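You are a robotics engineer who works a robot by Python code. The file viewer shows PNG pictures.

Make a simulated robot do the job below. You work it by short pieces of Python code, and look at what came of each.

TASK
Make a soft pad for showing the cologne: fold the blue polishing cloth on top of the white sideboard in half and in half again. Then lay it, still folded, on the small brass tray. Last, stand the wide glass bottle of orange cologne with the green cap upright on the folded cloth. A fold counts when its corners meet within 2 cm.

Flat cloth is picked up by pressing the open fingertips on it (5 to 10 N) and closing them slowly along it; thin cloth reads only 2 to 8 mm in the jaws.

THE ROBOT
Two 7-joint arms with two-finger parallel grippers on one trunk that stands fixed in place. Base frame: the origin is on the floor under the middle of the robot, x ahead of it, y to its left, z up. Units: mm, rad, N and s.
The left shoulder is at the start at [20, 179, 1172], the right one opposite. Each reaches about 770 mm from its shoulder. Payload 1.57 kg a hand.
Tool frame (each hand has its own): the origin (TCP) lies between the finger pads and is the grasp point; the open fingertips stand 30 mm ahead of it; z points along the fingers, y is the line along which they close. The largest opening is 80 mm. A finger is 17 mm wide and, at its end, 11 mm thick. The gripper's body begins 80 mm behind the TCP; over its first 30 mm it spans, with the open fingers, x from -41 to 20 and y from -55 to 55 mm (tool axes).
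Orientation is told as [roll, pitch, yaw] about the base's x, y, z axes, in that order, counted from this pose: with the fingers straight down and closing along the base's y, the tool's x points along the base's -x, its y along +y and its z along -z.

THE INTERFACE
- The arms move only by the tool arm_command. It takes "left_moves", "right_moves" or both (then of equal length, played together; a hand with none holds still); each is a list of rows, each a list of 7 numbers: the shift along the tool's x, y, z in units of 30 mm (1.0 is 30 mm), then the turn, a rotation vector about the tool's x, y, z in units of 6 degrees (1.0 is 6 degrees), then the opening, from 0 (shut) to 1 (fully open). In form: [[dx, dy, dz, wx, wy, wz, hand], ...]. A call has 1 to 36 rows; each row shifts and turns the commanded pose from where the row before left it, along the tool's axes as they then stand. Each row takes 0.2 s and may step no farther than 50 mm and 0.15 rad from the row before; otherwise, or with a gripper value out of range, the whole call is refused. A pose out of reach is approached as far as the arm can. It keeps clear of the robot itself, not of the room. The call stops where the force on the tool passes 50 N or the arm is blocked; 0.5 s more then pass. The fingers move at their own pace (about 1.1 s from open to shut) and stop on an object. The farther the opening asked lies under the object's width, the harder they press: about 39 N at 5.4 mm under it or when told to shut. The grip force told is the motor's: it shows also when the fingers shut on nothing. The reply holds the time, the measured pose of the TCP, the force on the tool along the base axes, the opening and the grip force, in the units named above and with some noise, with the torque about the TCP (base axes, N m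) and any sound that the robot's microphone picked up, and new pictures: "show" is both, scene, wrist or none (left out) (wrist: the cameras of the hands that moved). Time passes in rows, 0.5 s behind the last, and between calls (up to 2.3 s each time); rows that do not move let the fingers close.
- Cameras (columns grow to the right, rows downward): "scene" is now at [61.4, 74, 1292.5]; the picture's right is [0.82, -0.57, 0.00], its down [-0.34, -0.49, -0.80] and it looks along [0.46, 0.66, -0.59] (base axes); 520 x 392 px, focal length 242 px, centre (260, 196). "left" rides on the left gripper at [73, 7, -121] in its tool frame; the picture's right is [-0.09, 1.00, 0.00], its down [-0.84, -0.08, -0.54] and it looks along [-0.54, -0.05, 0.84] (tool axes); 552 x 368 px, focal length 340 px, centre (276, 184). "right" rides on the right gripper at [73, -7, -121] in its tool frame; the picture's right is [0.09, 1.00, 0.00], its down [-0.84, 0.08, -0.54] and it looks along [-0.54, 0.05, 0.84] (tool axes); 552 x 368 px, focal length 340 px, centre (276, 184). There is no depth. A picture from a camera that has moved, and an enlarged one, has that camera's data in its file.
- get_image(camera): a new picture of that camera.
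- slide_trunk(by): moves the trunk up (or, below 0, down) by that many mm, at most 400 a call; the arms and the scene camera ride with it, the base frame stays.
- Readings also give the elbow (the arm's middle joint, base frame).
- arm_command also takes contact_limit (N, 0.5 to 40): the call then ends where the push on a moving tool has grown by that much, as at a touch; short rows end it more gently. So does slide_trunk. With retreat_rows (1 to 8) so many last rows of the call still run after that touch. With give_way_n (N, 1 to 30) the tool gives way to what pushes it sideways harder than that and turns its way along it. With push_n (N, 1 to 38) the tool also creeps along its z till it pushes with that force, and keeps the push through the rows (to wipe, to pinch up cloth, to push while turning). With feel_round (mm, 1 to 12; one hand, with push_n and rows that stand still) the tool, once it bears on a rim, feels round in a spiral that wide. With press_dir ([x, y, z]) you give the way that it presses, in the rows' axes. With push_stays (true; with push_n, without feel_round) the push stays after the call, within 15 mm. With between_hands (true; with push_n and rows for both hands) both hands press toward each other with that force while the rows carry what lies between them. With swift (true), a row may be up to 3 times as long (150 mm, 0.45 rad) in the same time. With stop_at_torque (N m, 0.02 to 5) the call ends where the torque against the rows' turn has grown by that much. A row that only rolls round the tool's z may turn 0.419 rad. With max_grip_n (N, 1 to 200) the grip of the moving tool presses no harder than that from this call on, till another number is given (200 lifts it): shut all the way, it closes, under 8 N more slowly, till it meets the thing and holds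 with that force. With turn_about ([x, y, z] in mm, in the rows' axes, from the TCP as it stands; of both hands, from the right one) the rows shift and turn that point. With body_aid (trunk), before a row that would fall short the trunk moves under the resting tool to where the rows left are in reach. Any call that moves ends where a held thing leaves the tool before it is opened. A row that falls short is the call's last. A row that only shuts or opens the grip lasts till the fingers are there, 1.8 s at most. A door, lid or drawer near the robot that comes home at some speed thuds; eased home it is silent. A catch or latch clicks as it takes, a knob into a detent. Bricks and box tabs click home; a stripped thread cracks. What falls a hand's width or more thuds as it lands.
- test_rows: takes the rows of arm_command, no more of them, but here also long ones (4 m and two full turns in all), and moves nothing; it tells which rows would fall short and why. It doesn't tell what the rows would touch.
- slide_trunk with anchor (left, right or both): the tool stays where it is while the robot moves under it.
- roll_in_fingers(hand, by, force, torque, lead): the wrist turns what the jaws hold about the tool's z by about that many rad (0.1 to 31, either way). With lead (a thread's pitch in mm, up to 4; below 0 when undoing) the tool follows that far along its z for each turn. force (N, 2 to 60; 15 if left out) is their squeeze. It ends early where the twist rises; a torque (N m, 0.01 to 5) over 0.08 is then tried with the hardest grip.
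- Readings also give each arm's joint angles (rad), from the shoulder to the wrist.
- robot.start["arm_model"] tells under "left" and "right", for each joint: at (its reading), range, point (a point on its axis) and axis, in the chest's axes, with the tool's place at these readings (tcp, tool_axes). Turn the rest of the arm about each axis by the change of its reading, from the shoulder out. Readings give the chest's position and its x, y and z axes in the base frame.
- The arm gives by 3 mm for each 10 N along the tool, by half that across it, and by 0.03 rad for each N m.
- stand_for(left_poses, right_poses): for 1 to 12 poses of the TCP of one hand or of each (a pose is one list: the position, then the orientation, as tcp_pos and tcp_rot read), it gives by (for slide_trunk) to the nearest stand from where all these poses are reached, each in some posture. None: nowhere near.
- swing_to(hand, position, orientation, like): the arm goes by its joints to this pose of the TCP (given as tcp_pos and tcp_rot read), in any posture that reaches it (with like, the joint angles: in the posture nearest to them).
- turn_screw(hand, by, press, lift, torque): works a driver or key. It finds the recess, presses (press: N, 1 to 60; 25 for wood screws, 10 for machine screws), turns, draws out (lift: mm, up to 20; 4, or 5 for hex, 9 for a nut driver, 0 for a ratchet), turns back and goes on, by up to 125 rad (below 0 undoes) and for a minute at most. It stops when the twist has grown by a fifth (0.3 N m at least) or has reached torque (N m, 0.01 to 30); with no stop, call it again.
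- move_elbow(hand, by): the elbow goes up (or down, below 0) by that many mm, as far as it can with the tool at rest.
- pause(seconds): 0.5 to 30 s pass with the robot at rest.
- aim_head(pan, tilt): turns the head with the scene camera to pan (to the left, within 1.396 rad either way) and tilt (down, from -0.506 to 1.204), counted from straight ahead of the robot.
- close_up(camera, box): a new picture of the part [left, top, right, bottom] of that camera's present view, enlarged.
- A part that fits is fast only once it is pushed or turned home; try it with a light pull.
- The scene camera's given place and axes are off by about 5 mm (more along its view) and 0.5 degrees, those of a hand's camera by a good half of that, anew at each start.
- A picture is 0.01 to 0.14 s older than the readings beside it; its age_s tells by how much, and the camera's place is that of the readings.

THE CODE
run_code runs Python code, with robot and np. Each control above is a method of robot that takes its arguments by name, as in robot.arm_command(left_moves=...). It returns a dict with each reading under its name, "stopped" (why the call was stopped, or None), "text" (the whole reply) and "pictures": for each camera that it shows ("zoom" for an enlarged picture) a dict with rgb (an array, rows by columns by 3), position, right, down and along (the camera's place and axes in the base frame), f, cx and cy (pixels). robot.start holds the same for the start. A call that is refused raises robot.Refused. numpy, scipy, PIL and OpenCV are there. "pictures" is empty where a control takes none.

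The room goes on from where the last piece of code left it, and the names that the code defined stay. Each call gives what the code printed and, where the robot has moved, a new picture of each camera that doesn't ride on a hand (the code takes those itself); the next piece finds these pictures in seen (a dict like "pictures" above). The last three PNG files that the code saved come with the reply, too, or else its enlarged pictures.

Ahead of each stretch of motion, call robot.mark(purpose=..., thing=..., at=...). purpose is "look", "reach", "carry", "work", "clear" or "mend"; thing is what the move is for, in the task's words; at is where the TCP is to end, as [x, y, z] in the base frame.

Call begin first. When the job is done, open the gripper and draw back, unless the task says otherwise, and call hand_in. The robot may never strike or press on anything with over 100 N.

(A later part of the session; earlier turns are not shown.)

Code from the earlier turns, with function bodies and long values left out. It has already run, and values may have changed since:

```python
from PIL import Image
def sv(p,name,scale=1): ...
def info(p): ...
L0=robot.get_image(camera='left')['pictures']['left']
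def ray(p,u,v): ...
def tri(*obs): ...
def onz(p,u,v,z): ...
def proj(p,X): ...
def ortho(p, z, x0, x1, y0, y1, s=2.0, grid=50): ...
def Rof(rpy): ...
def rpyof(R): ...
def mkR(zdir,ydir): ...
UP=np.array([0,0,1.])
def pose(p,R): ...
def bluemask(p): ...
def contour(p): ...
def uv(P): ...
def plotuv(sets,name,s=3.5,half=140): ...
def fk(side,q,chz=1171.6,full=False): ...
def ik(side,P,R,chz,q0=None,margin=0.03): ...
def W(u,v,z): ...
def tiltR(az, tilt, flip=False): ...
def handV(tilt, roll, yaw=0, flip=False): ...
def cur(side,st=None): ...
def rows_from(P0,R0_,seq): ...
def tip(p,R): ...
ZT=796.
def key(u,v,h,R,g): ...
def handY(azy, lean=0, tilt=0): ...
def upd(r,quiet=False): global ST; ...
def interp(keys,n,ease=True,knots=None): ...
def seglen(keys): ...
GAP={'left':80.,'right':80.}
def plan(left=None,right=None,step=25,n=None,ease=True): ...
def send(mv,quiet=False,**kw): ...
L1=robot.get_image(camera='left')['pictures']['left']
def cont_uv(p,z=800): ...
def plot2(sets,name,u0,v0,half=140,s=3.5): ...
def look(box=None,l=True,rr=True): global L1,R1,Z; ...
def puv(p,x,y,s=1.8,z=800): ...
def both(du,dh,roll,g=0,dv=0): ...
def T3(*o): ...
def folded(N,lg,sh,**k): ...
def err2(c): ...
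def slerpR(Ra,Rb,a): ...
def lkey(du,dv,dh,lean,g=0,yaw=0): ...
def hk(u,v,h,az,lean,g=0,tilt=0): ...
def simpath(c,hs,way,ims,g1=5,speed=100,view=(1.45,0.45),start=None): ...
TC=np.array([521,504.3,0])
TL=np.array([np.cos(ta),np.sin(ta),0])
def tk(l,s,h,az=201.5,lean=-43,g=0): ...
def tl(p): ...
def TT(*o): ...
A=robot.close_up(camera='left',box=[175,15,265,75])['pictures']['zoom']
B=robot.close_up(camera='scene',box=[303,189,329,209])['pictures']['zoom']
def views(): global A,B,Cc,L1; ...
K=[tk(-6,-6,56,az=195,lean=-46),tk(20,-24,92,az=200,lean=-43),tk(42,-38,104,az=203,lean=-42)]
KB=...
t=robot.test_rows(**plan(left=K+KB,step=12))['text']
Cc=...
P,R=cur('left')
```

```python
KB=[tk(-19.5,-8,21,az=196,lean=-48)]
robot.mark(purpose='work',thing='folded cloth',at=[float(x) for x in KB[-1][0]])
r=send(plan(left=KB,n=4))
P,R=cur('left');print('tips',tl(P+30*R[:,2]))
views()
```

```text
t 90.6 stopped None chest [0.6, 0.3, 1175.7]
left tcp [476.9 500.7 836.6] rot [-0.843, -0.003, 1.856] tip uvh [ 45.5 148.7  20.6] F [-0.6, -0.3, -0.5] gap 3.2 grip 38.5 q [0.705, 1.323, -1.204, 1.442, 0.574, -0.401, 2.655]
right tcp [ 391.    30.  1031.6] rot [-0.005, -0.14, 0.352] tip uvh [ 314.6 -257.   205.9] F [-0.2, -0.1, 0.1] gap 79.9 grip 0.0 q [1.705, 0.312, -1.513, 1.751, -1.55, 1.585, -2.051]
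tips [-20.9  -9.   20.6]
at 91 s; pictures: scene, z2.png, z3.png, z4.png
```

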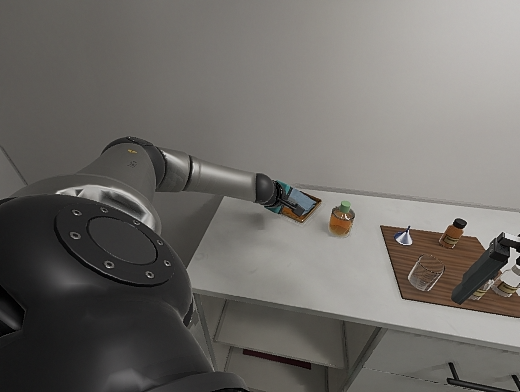

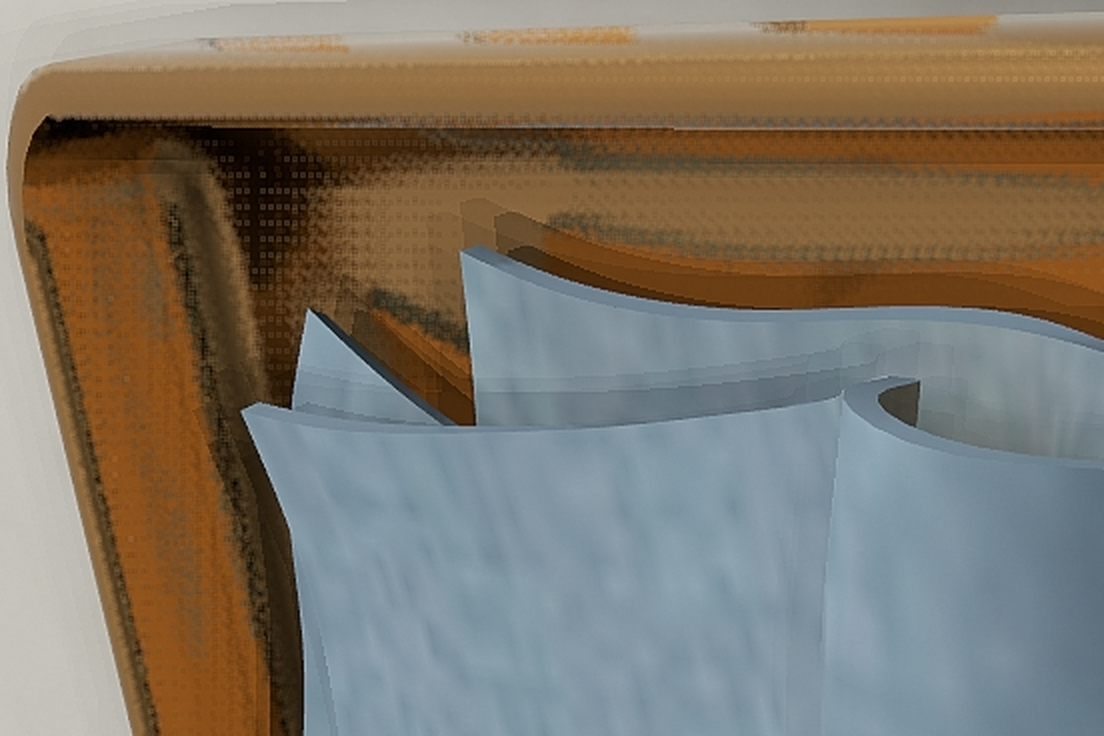

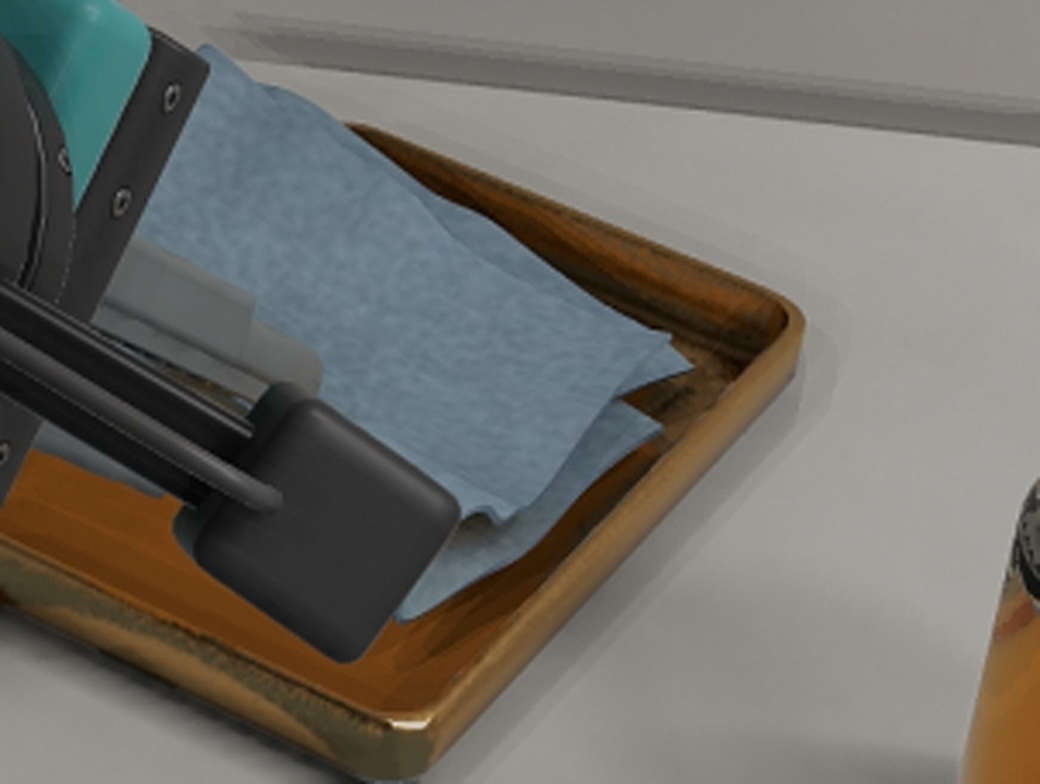

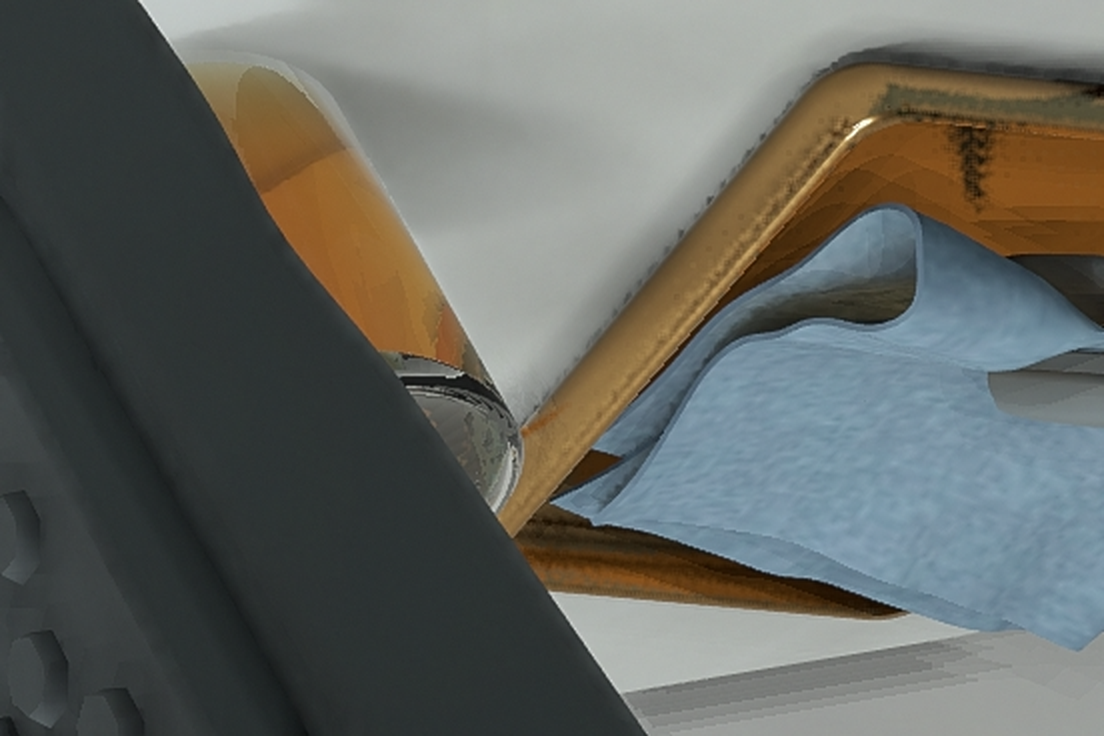

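```python
nl=TT((A,243/2,409/2),(Cc,593/2,525/2));nr=TT((A,310/2,309/2),(Cc,550/2,499/2));print('NL',nl,'NR',nr)
for h in(nr[0][2]-1.5,nr[0][2]): 
    fl=tl(onz(A,461/2,252/2,ZT+h));print('FL',fl,np.linalg.norm(fl-nl[0]),np.linalg.norm(fl-nr[0]))
print('scene',[tl(onz(B,x/2,y/2,ZT+h)).tolist() for x,y,h in((664,428,11),(695,367,12),(671,335,18))])
print('top crease corner',TT((B,205/2,45/2),(Cc,1080/2,651/2)))
sv(L1,'l.png',1.8)
```

```text
NL (array([39.2, 30.8, 18.6]), [1.0, 1.0]) NR (array([41.6, 34.4, 11.9]), [1.2, 1.2])
FL [30.5 37.  10.4] 13.467367968537879 11.498695578194948
FL [28.1 37.4 11.9] 14.548539445593844 13.82931668593933
scene [[23.2, 39.1, 11.0], [38.8, 35.9, 12.0], [36.4, 32.1, 18.0]]
top crease corner (array([ 43.1, -60.1,  30.4]), [0.1, 0.1])
at 91 s; pictures: l.png
```

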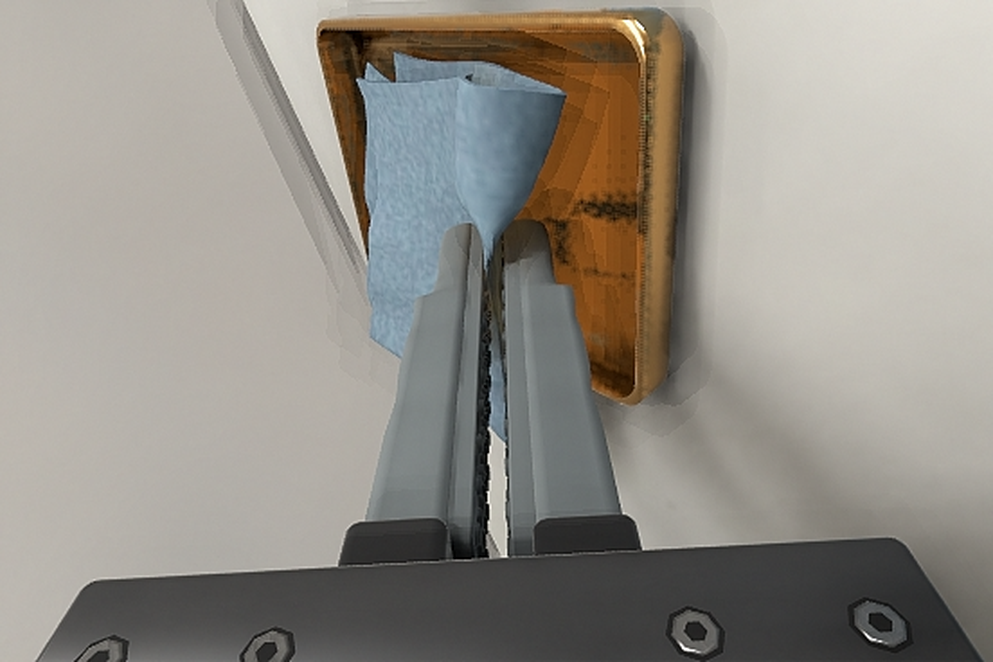

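```python
P,R=cur('left');tp=tl(P+30*R[:,2]);l0,s0,h0=tp
k1=tk(l0-0.5,s0,h0+3,az=196,lean=-48,g=14);k2=tk(l0-2,s0,h0+6.5,az=196,lean=-48,g=26)
K=[tk(l0-20,s0,h0+16,az=196,lean=-48,g=28),tk(l0-42,s0+3,h0+50,az=194,lean=-47,g=36),tk(l0-62,s0+16,h0+85,az=186,lean=-44,g=50)]
seq=[k1,k2,k2]+interp([k2]+K,9)
mv=dict(left_moves=rows_from(P,R,seq));t=robot.test_rows(**mv)['text'];print(t)
if t.startswith('every'):
    robot.mark(purpose='clear',thing='folded cloth',at=[float(x) for x in K[-1][0]])
    r=send(mv)
    L1=robot.get_image(camera='left')['pictures']['left'];sv(L1,'l.png',1.8)
    B=robot.close_up(camera='scene',box=[270,183,330,228])['pictures']['zoom'];sv(B,'z3.png',2)
    Cc=robot.close_up(camera='right',box=[476,205,552,290])['pictures']['zoom'];sv(Cc,'z4.png',2)
```

```text
every row is in reach
t 93.9 stopped None chest [0.6, 0.3, 1175.7]
left tcp [424.5 471.  926.1] rot [-0.767, -0.001, 1.668] tip uvh [ 32.8  86.9 108.5] F [-0.7, 0.0, 0.0] gap 49.8 grip 0.0 q [0.707, 1.653, -1.108, 1.803, 1.101, -0.456, 2.168]
right tcp [ 391.1   30.  1031.6] rot [-0.005, -0.14, 0.352] tip uvh [ 314.6 -256.9  205.9] F [-0.9, 0.3, -0.6] gap 79.9 grip 0.0 q [1.705, 0.312, -1.513, 1.751, -1.55, 1.585, -2.051]
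at 94 s; pictures: scene, l.png, z3.png, z4.png
```

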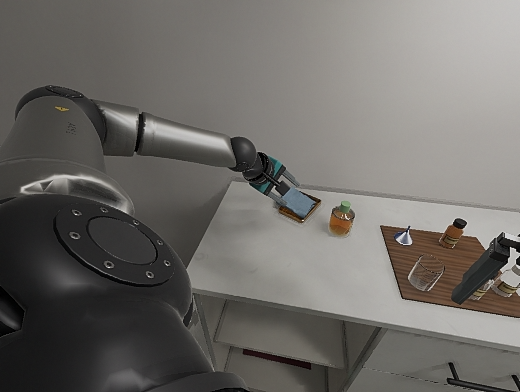

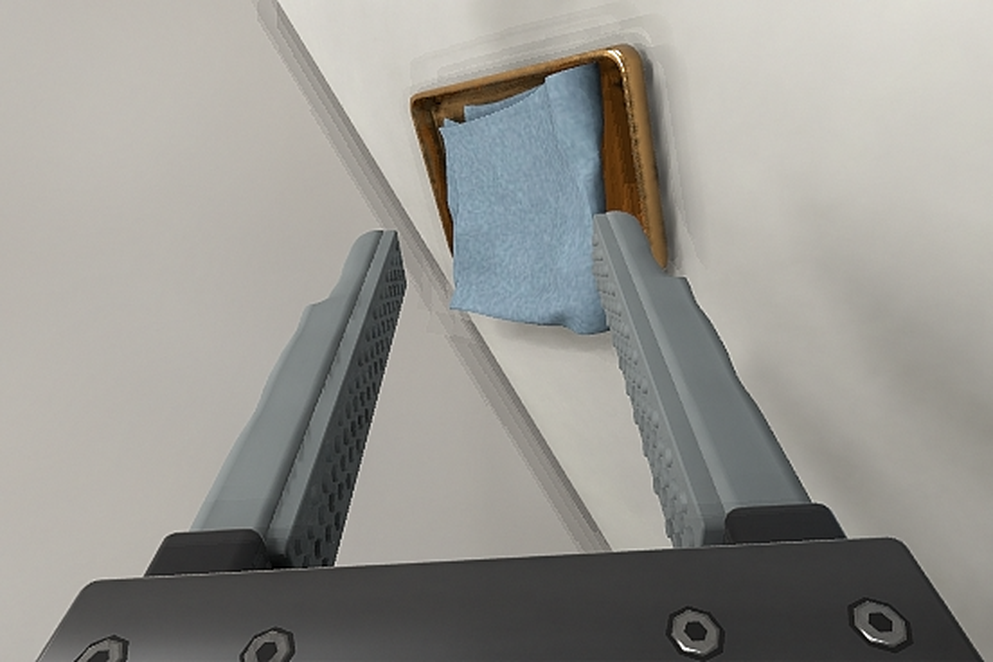

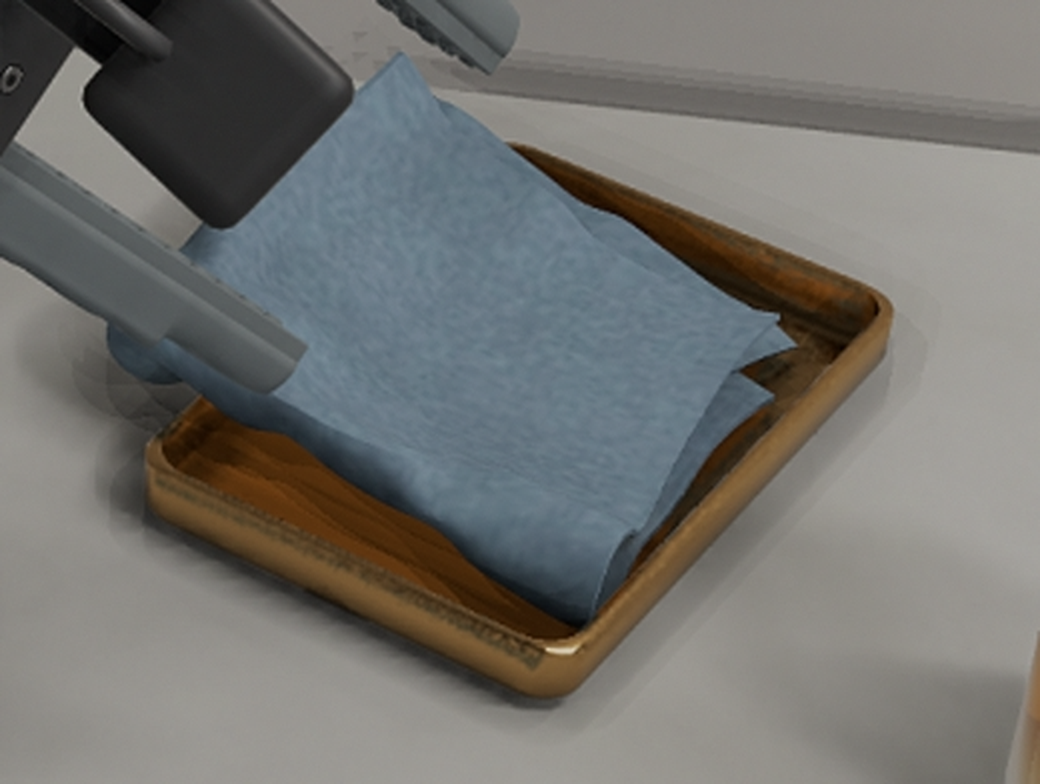

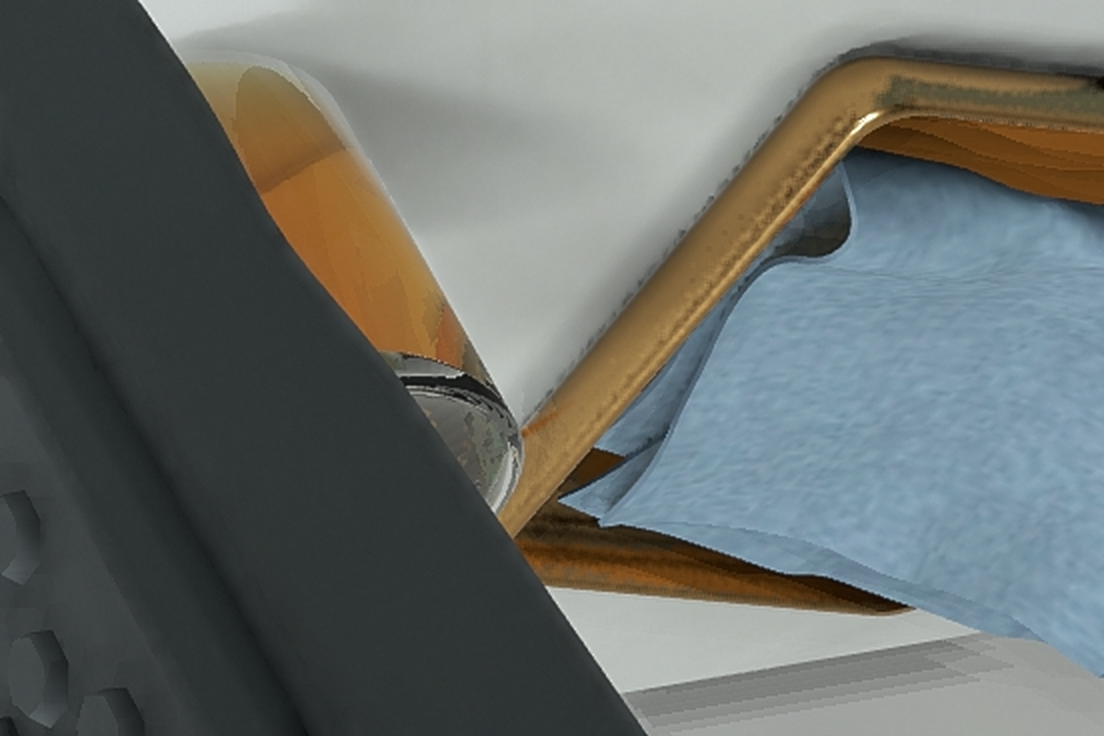

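```python
A=robot.close_up(camera='left',box=[220,20,350,105])['pictures']['zoom'];sv(A,'z2.png',2)
print('NL',TT((B,781/2,314/2),(Cc,601/2,526/2)),'NR',TT((B,798/2,346/2),(Cc,558/2,500/2)),'FL',tl(onz(B,775/2,397/2,ZT+11)))
print('NL',TT((L1,440/1.8,128/1.8),(Cc,601/2,526/2)),'crease corner',TT((L1,449/1.8,307/1.8),(B,402/2,51/2)))
print('outline',[tl(onz(B,x/2,y/2,ZT+h)).tolist() for x,y,h in((590,622,12),(420,520,12),(108,335,22),(600,208,18))])
BB=robot.close_up(camera='scene',box=[320,195,365,242])['pictures']['zoom'];sv(BB,'z3.png',2)
Image.fromarray(ortho(B,ZT+16,420,620,420,600,4.5,20)).save('o1.png')
```

```text
NL (array([37.3, 30.8, 18.4]), [0.5, 0.5]) NR (array([39.5, 34.3, 11.3]), [0.7, 0.7]) FL [22.4 38.5 11. ]
NL (array([39.6, 29.1, 17.9]), [0.6, 0.6]) crease corner (array([ 18.2, -45.2,  56.3]), [0.9, 0.9])
outline [[-54.4, 44.2, 12.0], [-49.8, 6.6, 12.0], [-51.7, -61.0, 22.0], [45.0, -12.9, 18.0]]
at 94 s; pictures: z2.png, z3.png, o1.png
```

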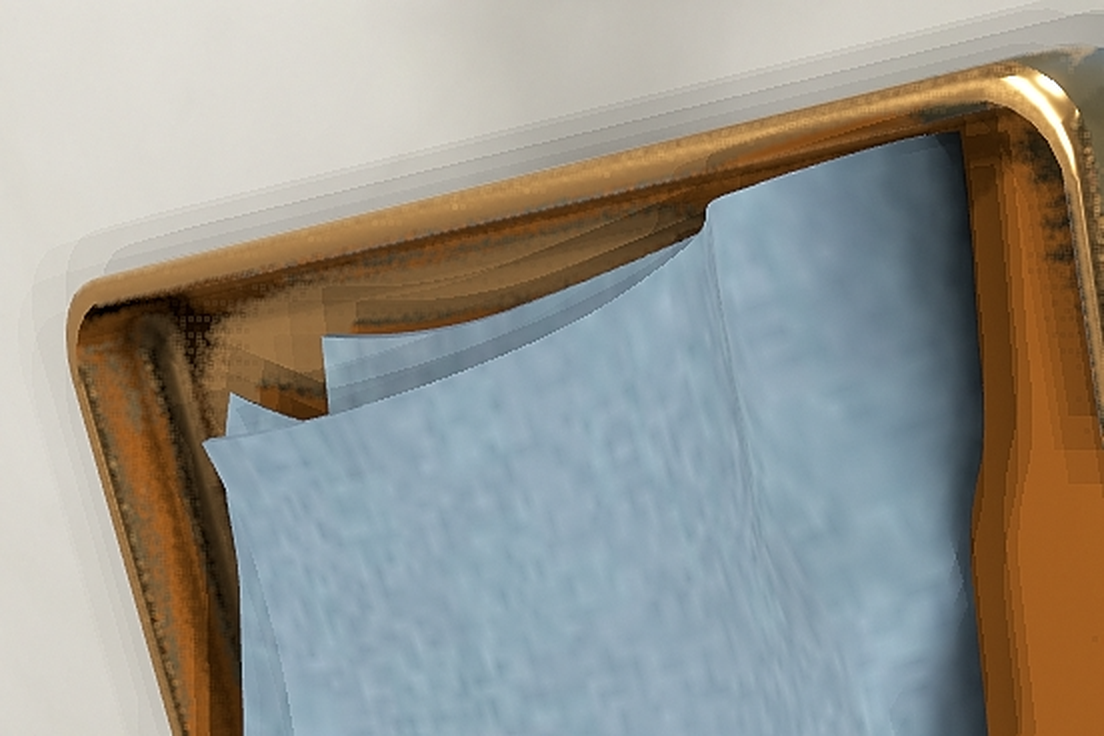

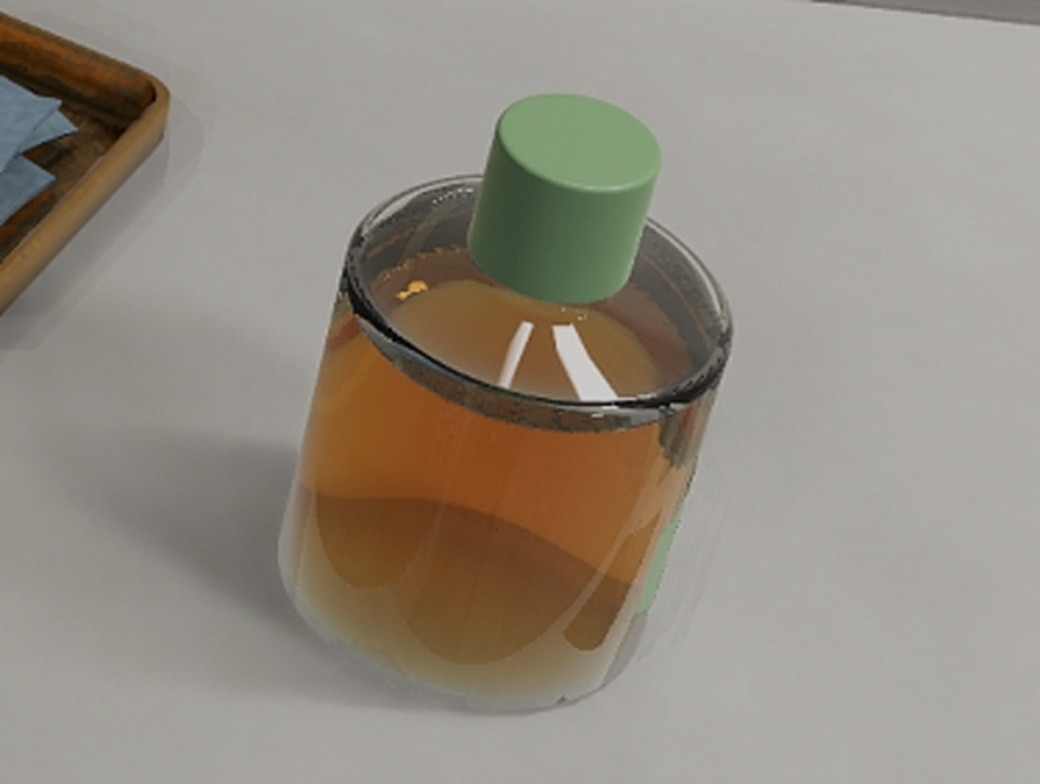

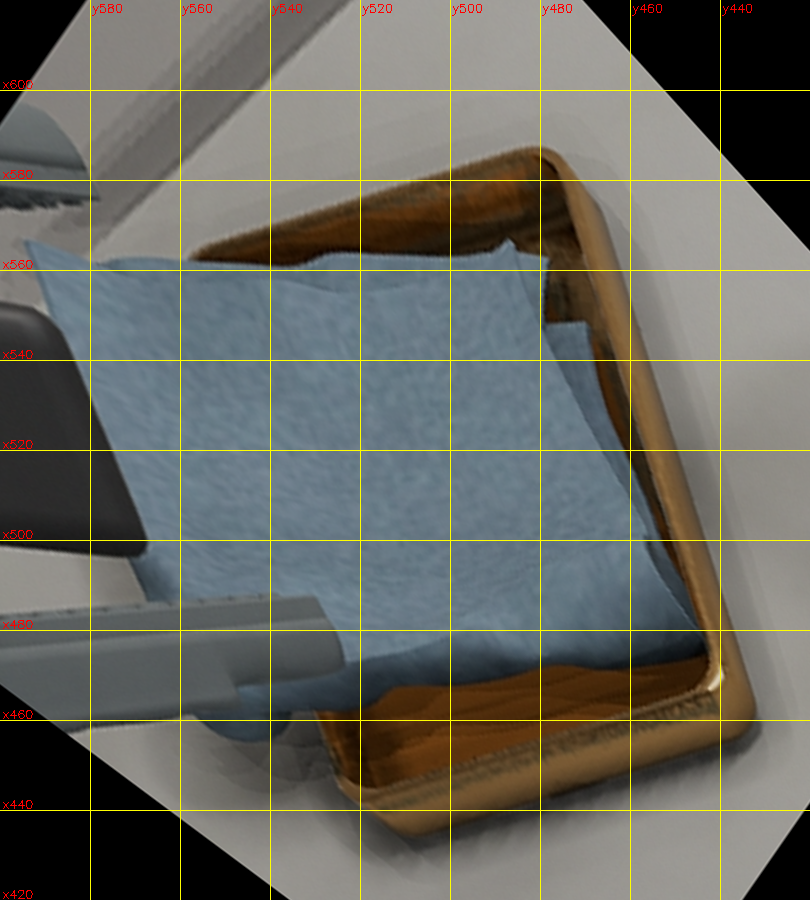

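```python
nl=TT((A,203/2,442/2),(Cc,601/2,526/2));nr=TT((A,232/2,393/2),(Cc,558/2,500/2));print(nl,nr)
for dh in(-1.5,0,1.5):
    fl=tl(onz(A,323/2,337/2,ZT+nr[0][2]+dh));print(dh,fl,np.linalg.norm(fl-nl[0]).round(1),np.linalg.norm(fl-nr[0]).round(1))
print(TT((A,323/2,337/2),(B,775/2,397/2)),TT((A,232/2,393/2),(B,798/2,346/2)),TT((A,203/2,442/2),(B,781/2,314/2)))
print('cam',tl(A['position']))
print('cap',tri((BB,579/2,141/2),(L0,403/1.6,383/1.6)))
o=np.array(BB['position']);c_=np.array([541.2,361.2,862.]);print('dia',(732-343)/2/BB['f']*((c_-o)@np.array(BB['along'])))
for z in(796,800,860,865,870): print(z,np.round(proj(BB,[541.2,361.2,z])*2))
```

```text
(array([39.7, 29.1, 18.2]), [0.9, 0.9]) (array([42.3, 32.5, 11. ]), [0.8, 0.8])
-1.5 [29.1 36.2  9.5] 15.4 13.8
0 [27.4 36.4 11. ] 16.0 15.4
1.5 [25.6 36.5 12.5] 16.9 17.2
(array([29.9, 35.9,  6.8]), [1.5, 1.5]) (array([45.5, 32.1,  7.4]), [1.5, 1.5]) (array([42.6, 28.7, 15.2]), [1.4, 1.4])
cam [-203.6   58.5  210.9]
cap (array([541.6, 361.1, 895.4]), [0.8, 0.8])
dia 64.23941230533445
796 [461. 585.]
800 [465. 569.]
860 [536. 306.]
865 [542. 283.]
870 [548. 260.]
at 94 s; pictures: none, as the robot has not moved
```

```python
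RB=tiltR(17.5,52);BC=np.array([541.4,361.2,848.])
PG=BC-12*RB[:,2];PP=PG-80*RB[:,2]
P,R=cur('left')
K=[((P+PP)/2+np.array([-8,0,8]),slerpR(R,RB,0.55),70),(PP,RB,80)]
PT=TC+TL*-3+UP*856-12*RB[:,2]
K2=[(PG,RB,80),(PG+UP*55,RB,0),(PT+UP*50,RB,0),(PT,RB,0)]
t=robot.test_rows(**plan(left=K+K2,step=30))['text'];print(t)
if t.startswith('every'):
    robot.mark(purpose='reach',thing='wide glass bottle of orange cologne',at=[float(x) for x in PG])
    mv=plan(left=K,step=25);print(len(mv['left_moves']))
    r=send(mv)
    L1=robot.get_image(camera='left')['pictures']['left'];sv(L1,'l.png',1.8)
```

```text
every row is in reach
15
t 97.4 stopped None chest [0.5, 0.9, 1174.8]
left tcp [471.4 340.1 903.3] rot [-0.003, -0.907, 0.315] tip uvh [156.9  34.2  88.8] F [0.0, -0.4, -0.3] gap 79.5 grip 0.1 q [0.834, 1.271, -1.237, 2.03, 0.278, -1.037, 1.463]
right tcp [ 391.3   30.  1031.7] rot [-0.005, -0.14, 0.352] tip uvh [ 314.8 -256.8  206. ] F [0.4, 0.0, 0.8] gap 79.9 grip 0.0 q [1.709, 0.311, -1.511, 1.747, -1.548, 1.587, -2.053]
at 97 s; pictures: scene, l.png
```

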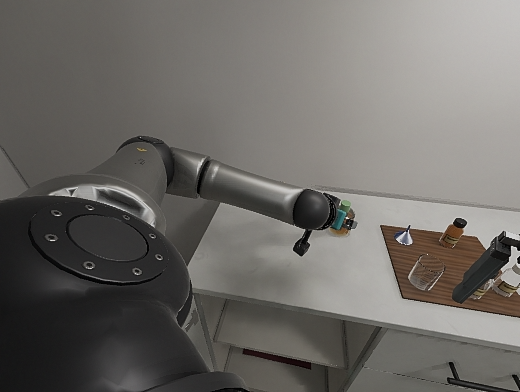

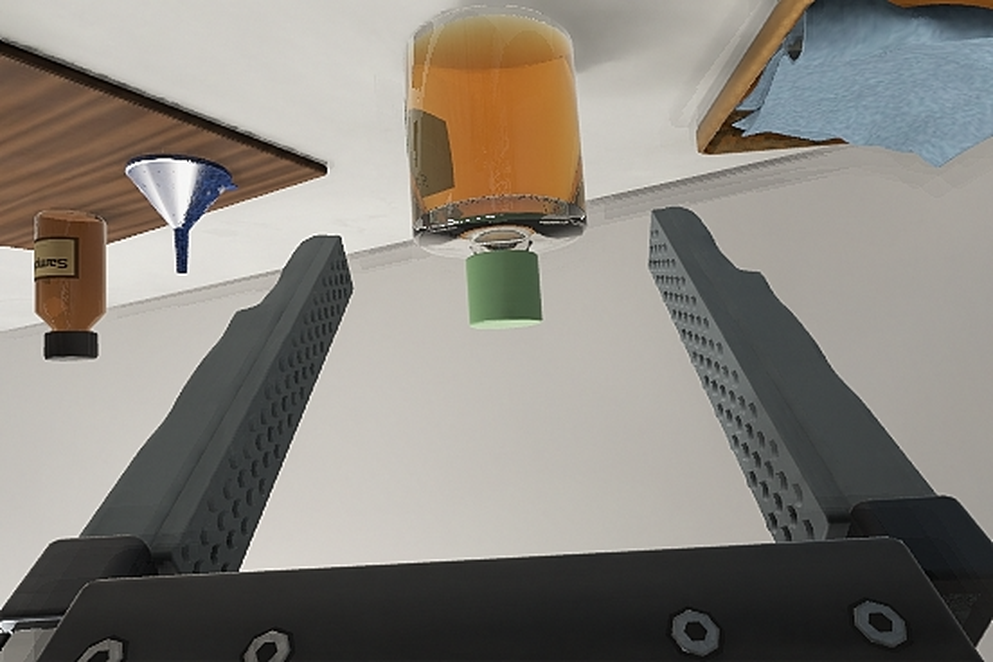

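```python
print('cap',tri((L1,506/1.8,324/1.8),(BB,579/2,141/2)),tri((L1,506/1.8,324/1.8),(L0,403/1.6,383/1.6)))
for z in(798,802,860,868,897): print(z,np.round(proj(L1,[541.4,361.2,z])*1.8),np.round(proj(L1,np.array([541.4,361.2,z])+32*RB[:,1])*1.8),np.round(proj(L1,np.array([541.4,361.2,z])-32*RB[:,1])*1.8))
P,R=cur('left');print(R.T@(BC-P))
```

```text
cap (array([537.7, 360.2, 897.9]), [0.9, 0.9]) (array([540.1, 361.5, 898.1]), [0.3, 0.3])
798 [484.  57.] [571.  49.] [399.  65.]
802 [485.  67.] [572.  59.] [399.  75.]
860 [496. 220.] [585. 213.] [408. 227.]
868 [497. 242.] [587. 235.] [409. 249.]
897 [503. 322.] [593. 315.] [414. 329.]
[-1.47581987 -1.35041282 91.64768596]
at 97 s; pictures: none, as the robot has not moved
```

```python
BC=np.array([540.3,361.0,846.]);PG=BC-12*RB[:,2]
r=send(plan(left=[(PG,RB,80)],n=6))
r=send(dict(left_moves=[[0,0,0,0,0,0,0]]),max_grip_n=25)
L1=robot.get_image(camera='left')['pictures']['left'];sv(L1,'l.png',1.8)
```

```text
t 99.0 stopped None chest [0.6, 0.8, 1174.8]
left tcp [532.  357.3 853.2] rot [0.003, -0.914, 0.303] tip uvh [187.   89.7  38.9] F [1.2, 0.4, 0.1] gap 79.5 grip 0.1 q [0.829, 1.075, -1.243, 1.649, 0.246, -0.845, 1.388]
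right tcp [ 391.4   29.9 1031.7] rot [-0.005, -0.14, 0.352] tip uvh [ 314.9 -256.8  206. ] F [-0.6, 0.1, 0.0] gap 79.9 grip 0.1 q [1.709, 0.311, -1.511, 1.749, -1.548, 1.587, -2.053]
t 100.3 stopped None chest [0.7, 0.9, 1174.8]
left tcp [530.9 357.2 853.7] rot [0.003, -0.914, 0.303] tip uvh [186.3  88.9  39.4] F [0.9, 0.2, 0.6] gap 58.7 grip 22.8 q [0.827, 1.075, -1.243, 1.653, 0.244, -0.85, 1.389]
right tcp [ 391.4   30.  1031.6] rot [-0.005, -0.14, 0.352] tip uvh [ 314.8 -256.7  205.9] F [-0.6, 0.4, -0.1] gap 79.9 grip 0.0 q [1.707, 0.311, -1.511, 1.747, -1.548, 1.587, -2.053]
at 100 s; pictures: scene, l.png
```

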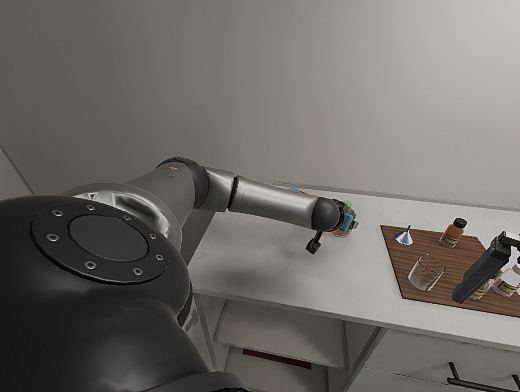

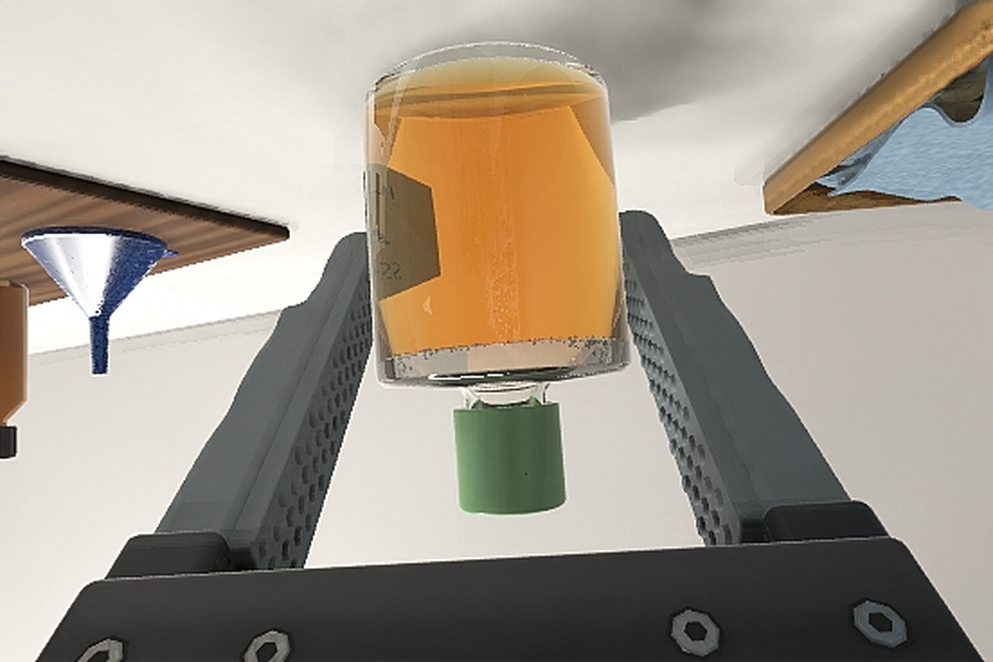

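```python
P,R=cur('left');OFF=np.array([540.3,361.0,0])-P*[1,1,0];ZG=P[2]
PT=TC+TL*-3-OFF+UP*(ZG+8)
K=[(P+np.array([-1,4,32]),R,0),((P+PT)/2+UP*48,R,0),(PT+np.array([1,-8,42]),R,0),(PT+UP*32,R,0)]
robot.mark(purpose='carry',thing='wide glass bottle of orange cologne',at=[float(x) for x in PT])
r=send(plan(left=K,step=14))
L1=robot.get_image(camera='left')['pictures']['left'];sv(L1,'l.png',1.8)
Cc=robot.close_up(camera='right',box=[466,200,552,300])['pictures']['zoom'];sv(Cc,'z4.png',2)
```

```text
t 103.4 stopped None chest [0.7, 0.9, 1174.8]
left tcp [508.7 498.5 892.6] rot [0.006, -0.909, 0.3] tip uvh [ 69.4 171.3  78.2] F [-0.1, -0.5, -1.9] gap 58.7 grip 22.7 q [0.855, 1.328, -1.216, 1.47, 0.637, -0.489, 1.019]
right tcp [ 391.4   30.  1031.6] rot [-0.005, -0.14, 0.352] tip uvh [ 314.8 -256.7  205.9] F [-0.7, 0.0, 0.0] gap 79.9 grip 0.0 q [1.707, 0.311, -1.511, 1.747, -1.548, 1.587, -2.053]
at 103 s; pictures: scene, l.png, z4.png
```

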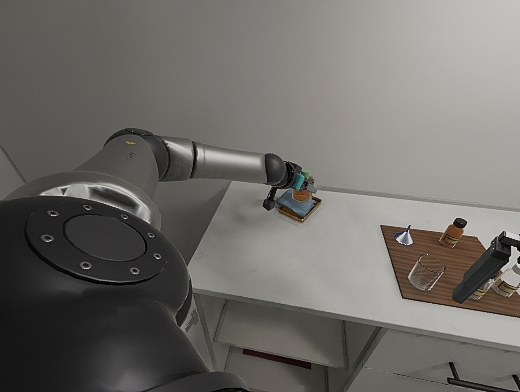

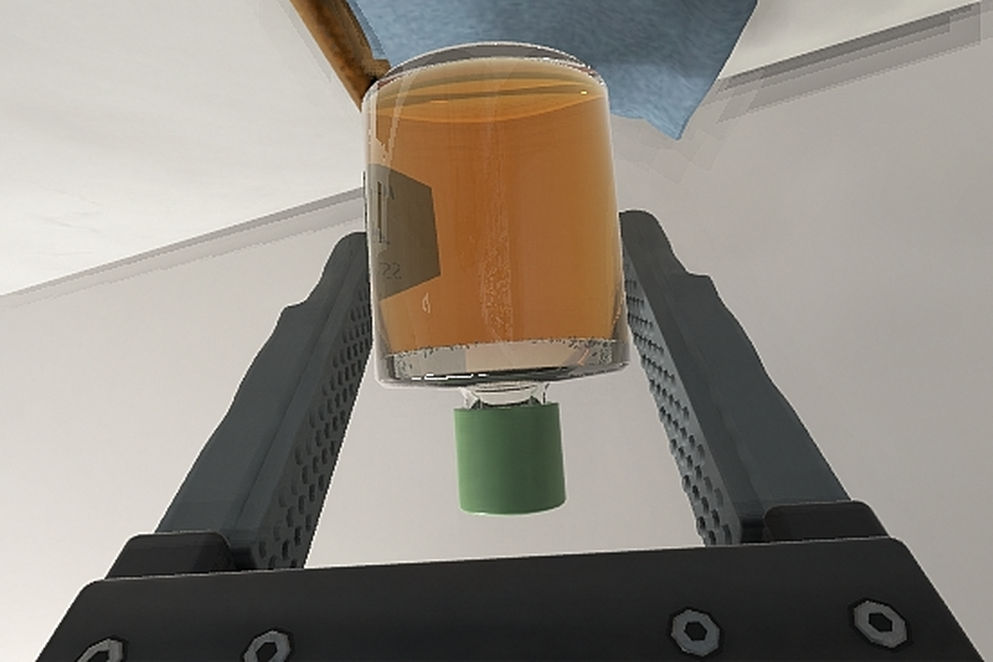

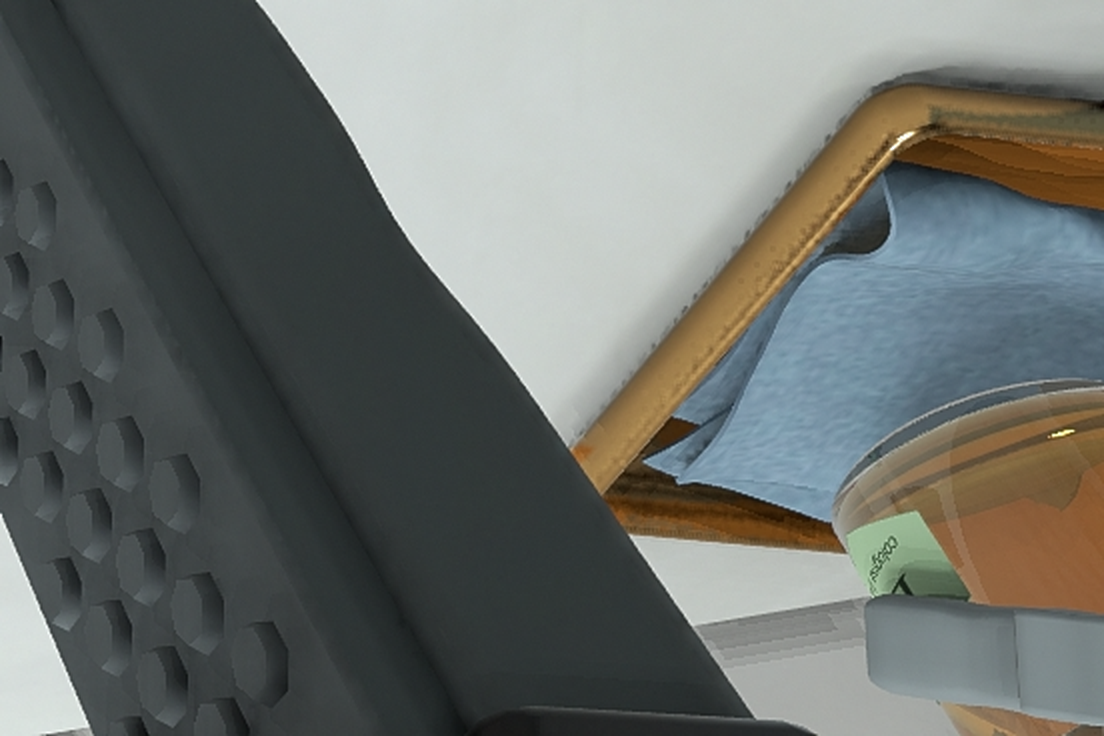

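```python
P,R=cur('left')
r=send(plan(left=[(np.array([PT[0],PT[1],ZG+0.5]),R,0)],n=14,ease=False),contact_limit=2.5)
print('dz',cur('left')[0][2]-ZG)
L1=robot.get_image(camera='left')['pictures']['left'];sv(L1,'l.png',1.8)
Cc=robot.close_up(camera='right',box=[466,200,552,300])['pictures']['zoom'];sv(Cc,'z4.png',2)
B=robot.close_up(camera='scene',box=[270,178,330,228])['pictures']['zoom'];sv(B,'z3.png',2)
```

```text
t 106.6 stopped stopped in row 14 (left hand): the force on the tool changed by as much as was asked; the commanded pose now lies on the row's line, as far along as the tool got chest [0.5, -0.1, 1175.8]
left tcp [511.4 500.4 861.6] rot [0.003, -0.912, 0.301] tip uvh [ 70.  174.6  47.2] F [0.7, 0.5, -0.9] gap 58.7 grip 22.7 q [0.822, 1.271, -1.255, 1.386, 0.527, -0.421, 1.124]
right tcp [ 391.3   29.9 1031.6] rot [-0.005, -0.14, 0.352] tip uvh [ 314.8 -256.8  205.9] F [0.3, -0.8, 0.3] gap 79.9 grip 0.1 q [1.703, 0.312, -1.515, 1.751, -1.552, 1.583, -2.051]
dz 7.899999999999977
at 107 s; pictures: scene, l.png, z4.png, z3.png
```

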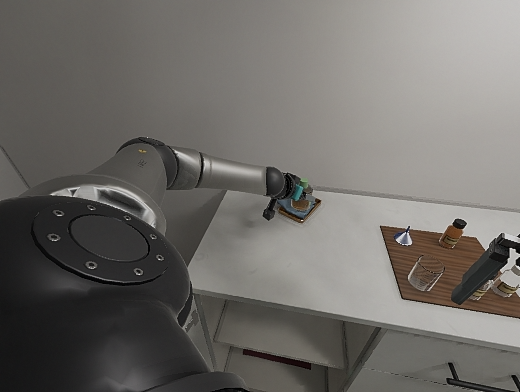

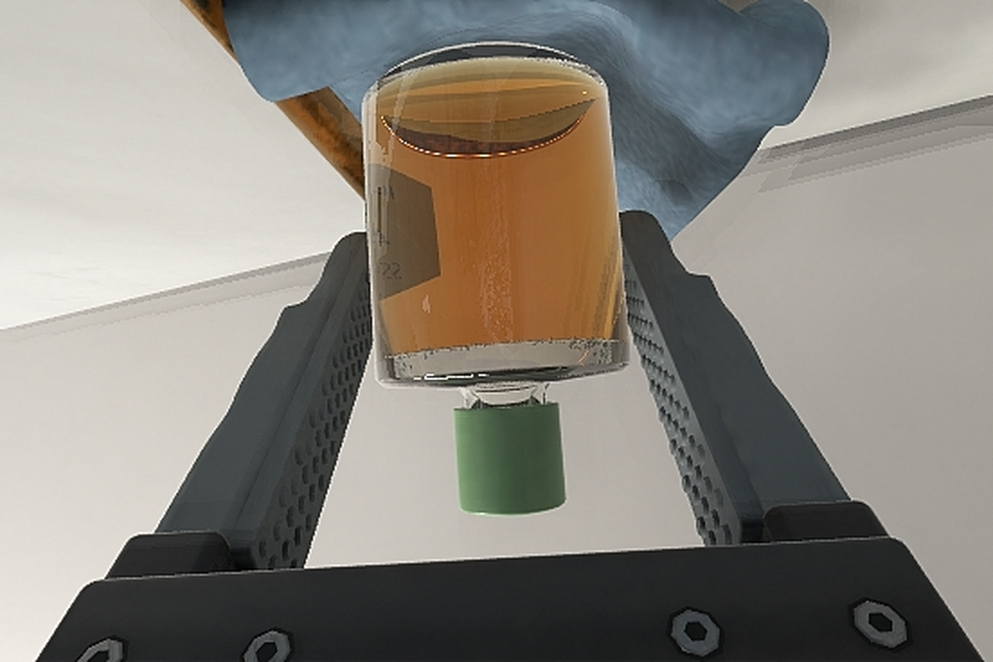

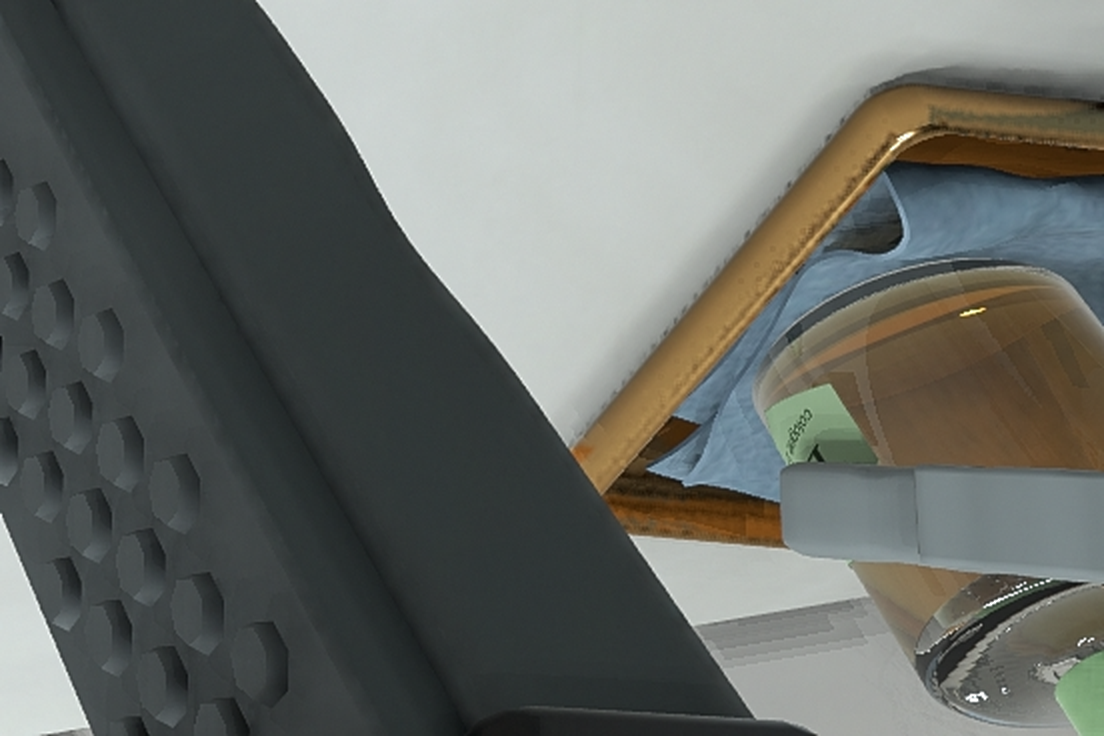

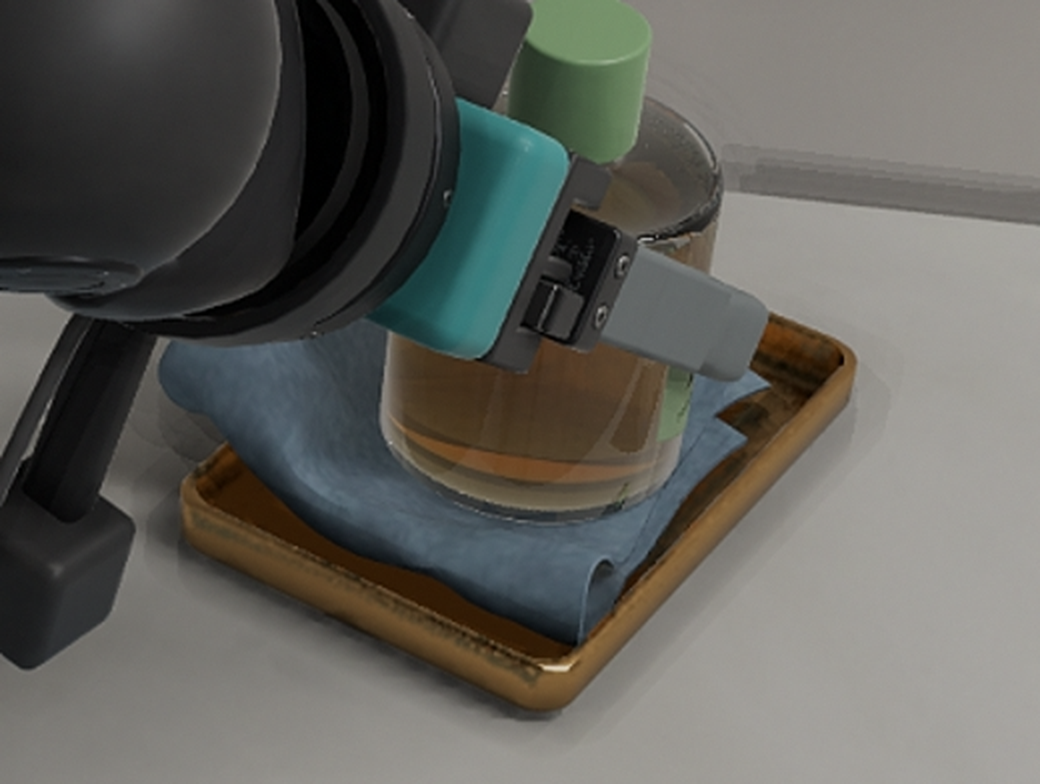

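```python
print(GAP, cur('left'))
p=robot.get_image(camera='left'); print(p.keys()); print(p['text'][:1500])
sv(p['pictures']['left'],'l.png',2)
z=robot.close_up(camera='scene', box=[255,150,345,235]); sv(z['pictures']['zoom'],'s.png',1)
z=robot.close_up(camera='right', box=[440,150,552,310]); sv(z['pictures']['zoom'],'r.png',1)
```

```text
{'left': 0.0, 'right': 80.0} (array([511.4, 500.4, 861.6]), array([[-0.58464285, -0.29873959,  0.75428601],
       [-0.18149201,  0.9543329 ,  0.23729595],
       [-0.79072965,  0.00183649, -0.61216276]]))
dict_keys(['stopped', 'text', 'taken', 'pictures'])
taken
at 107 s; pictures: l.png, s.png, r.png
```

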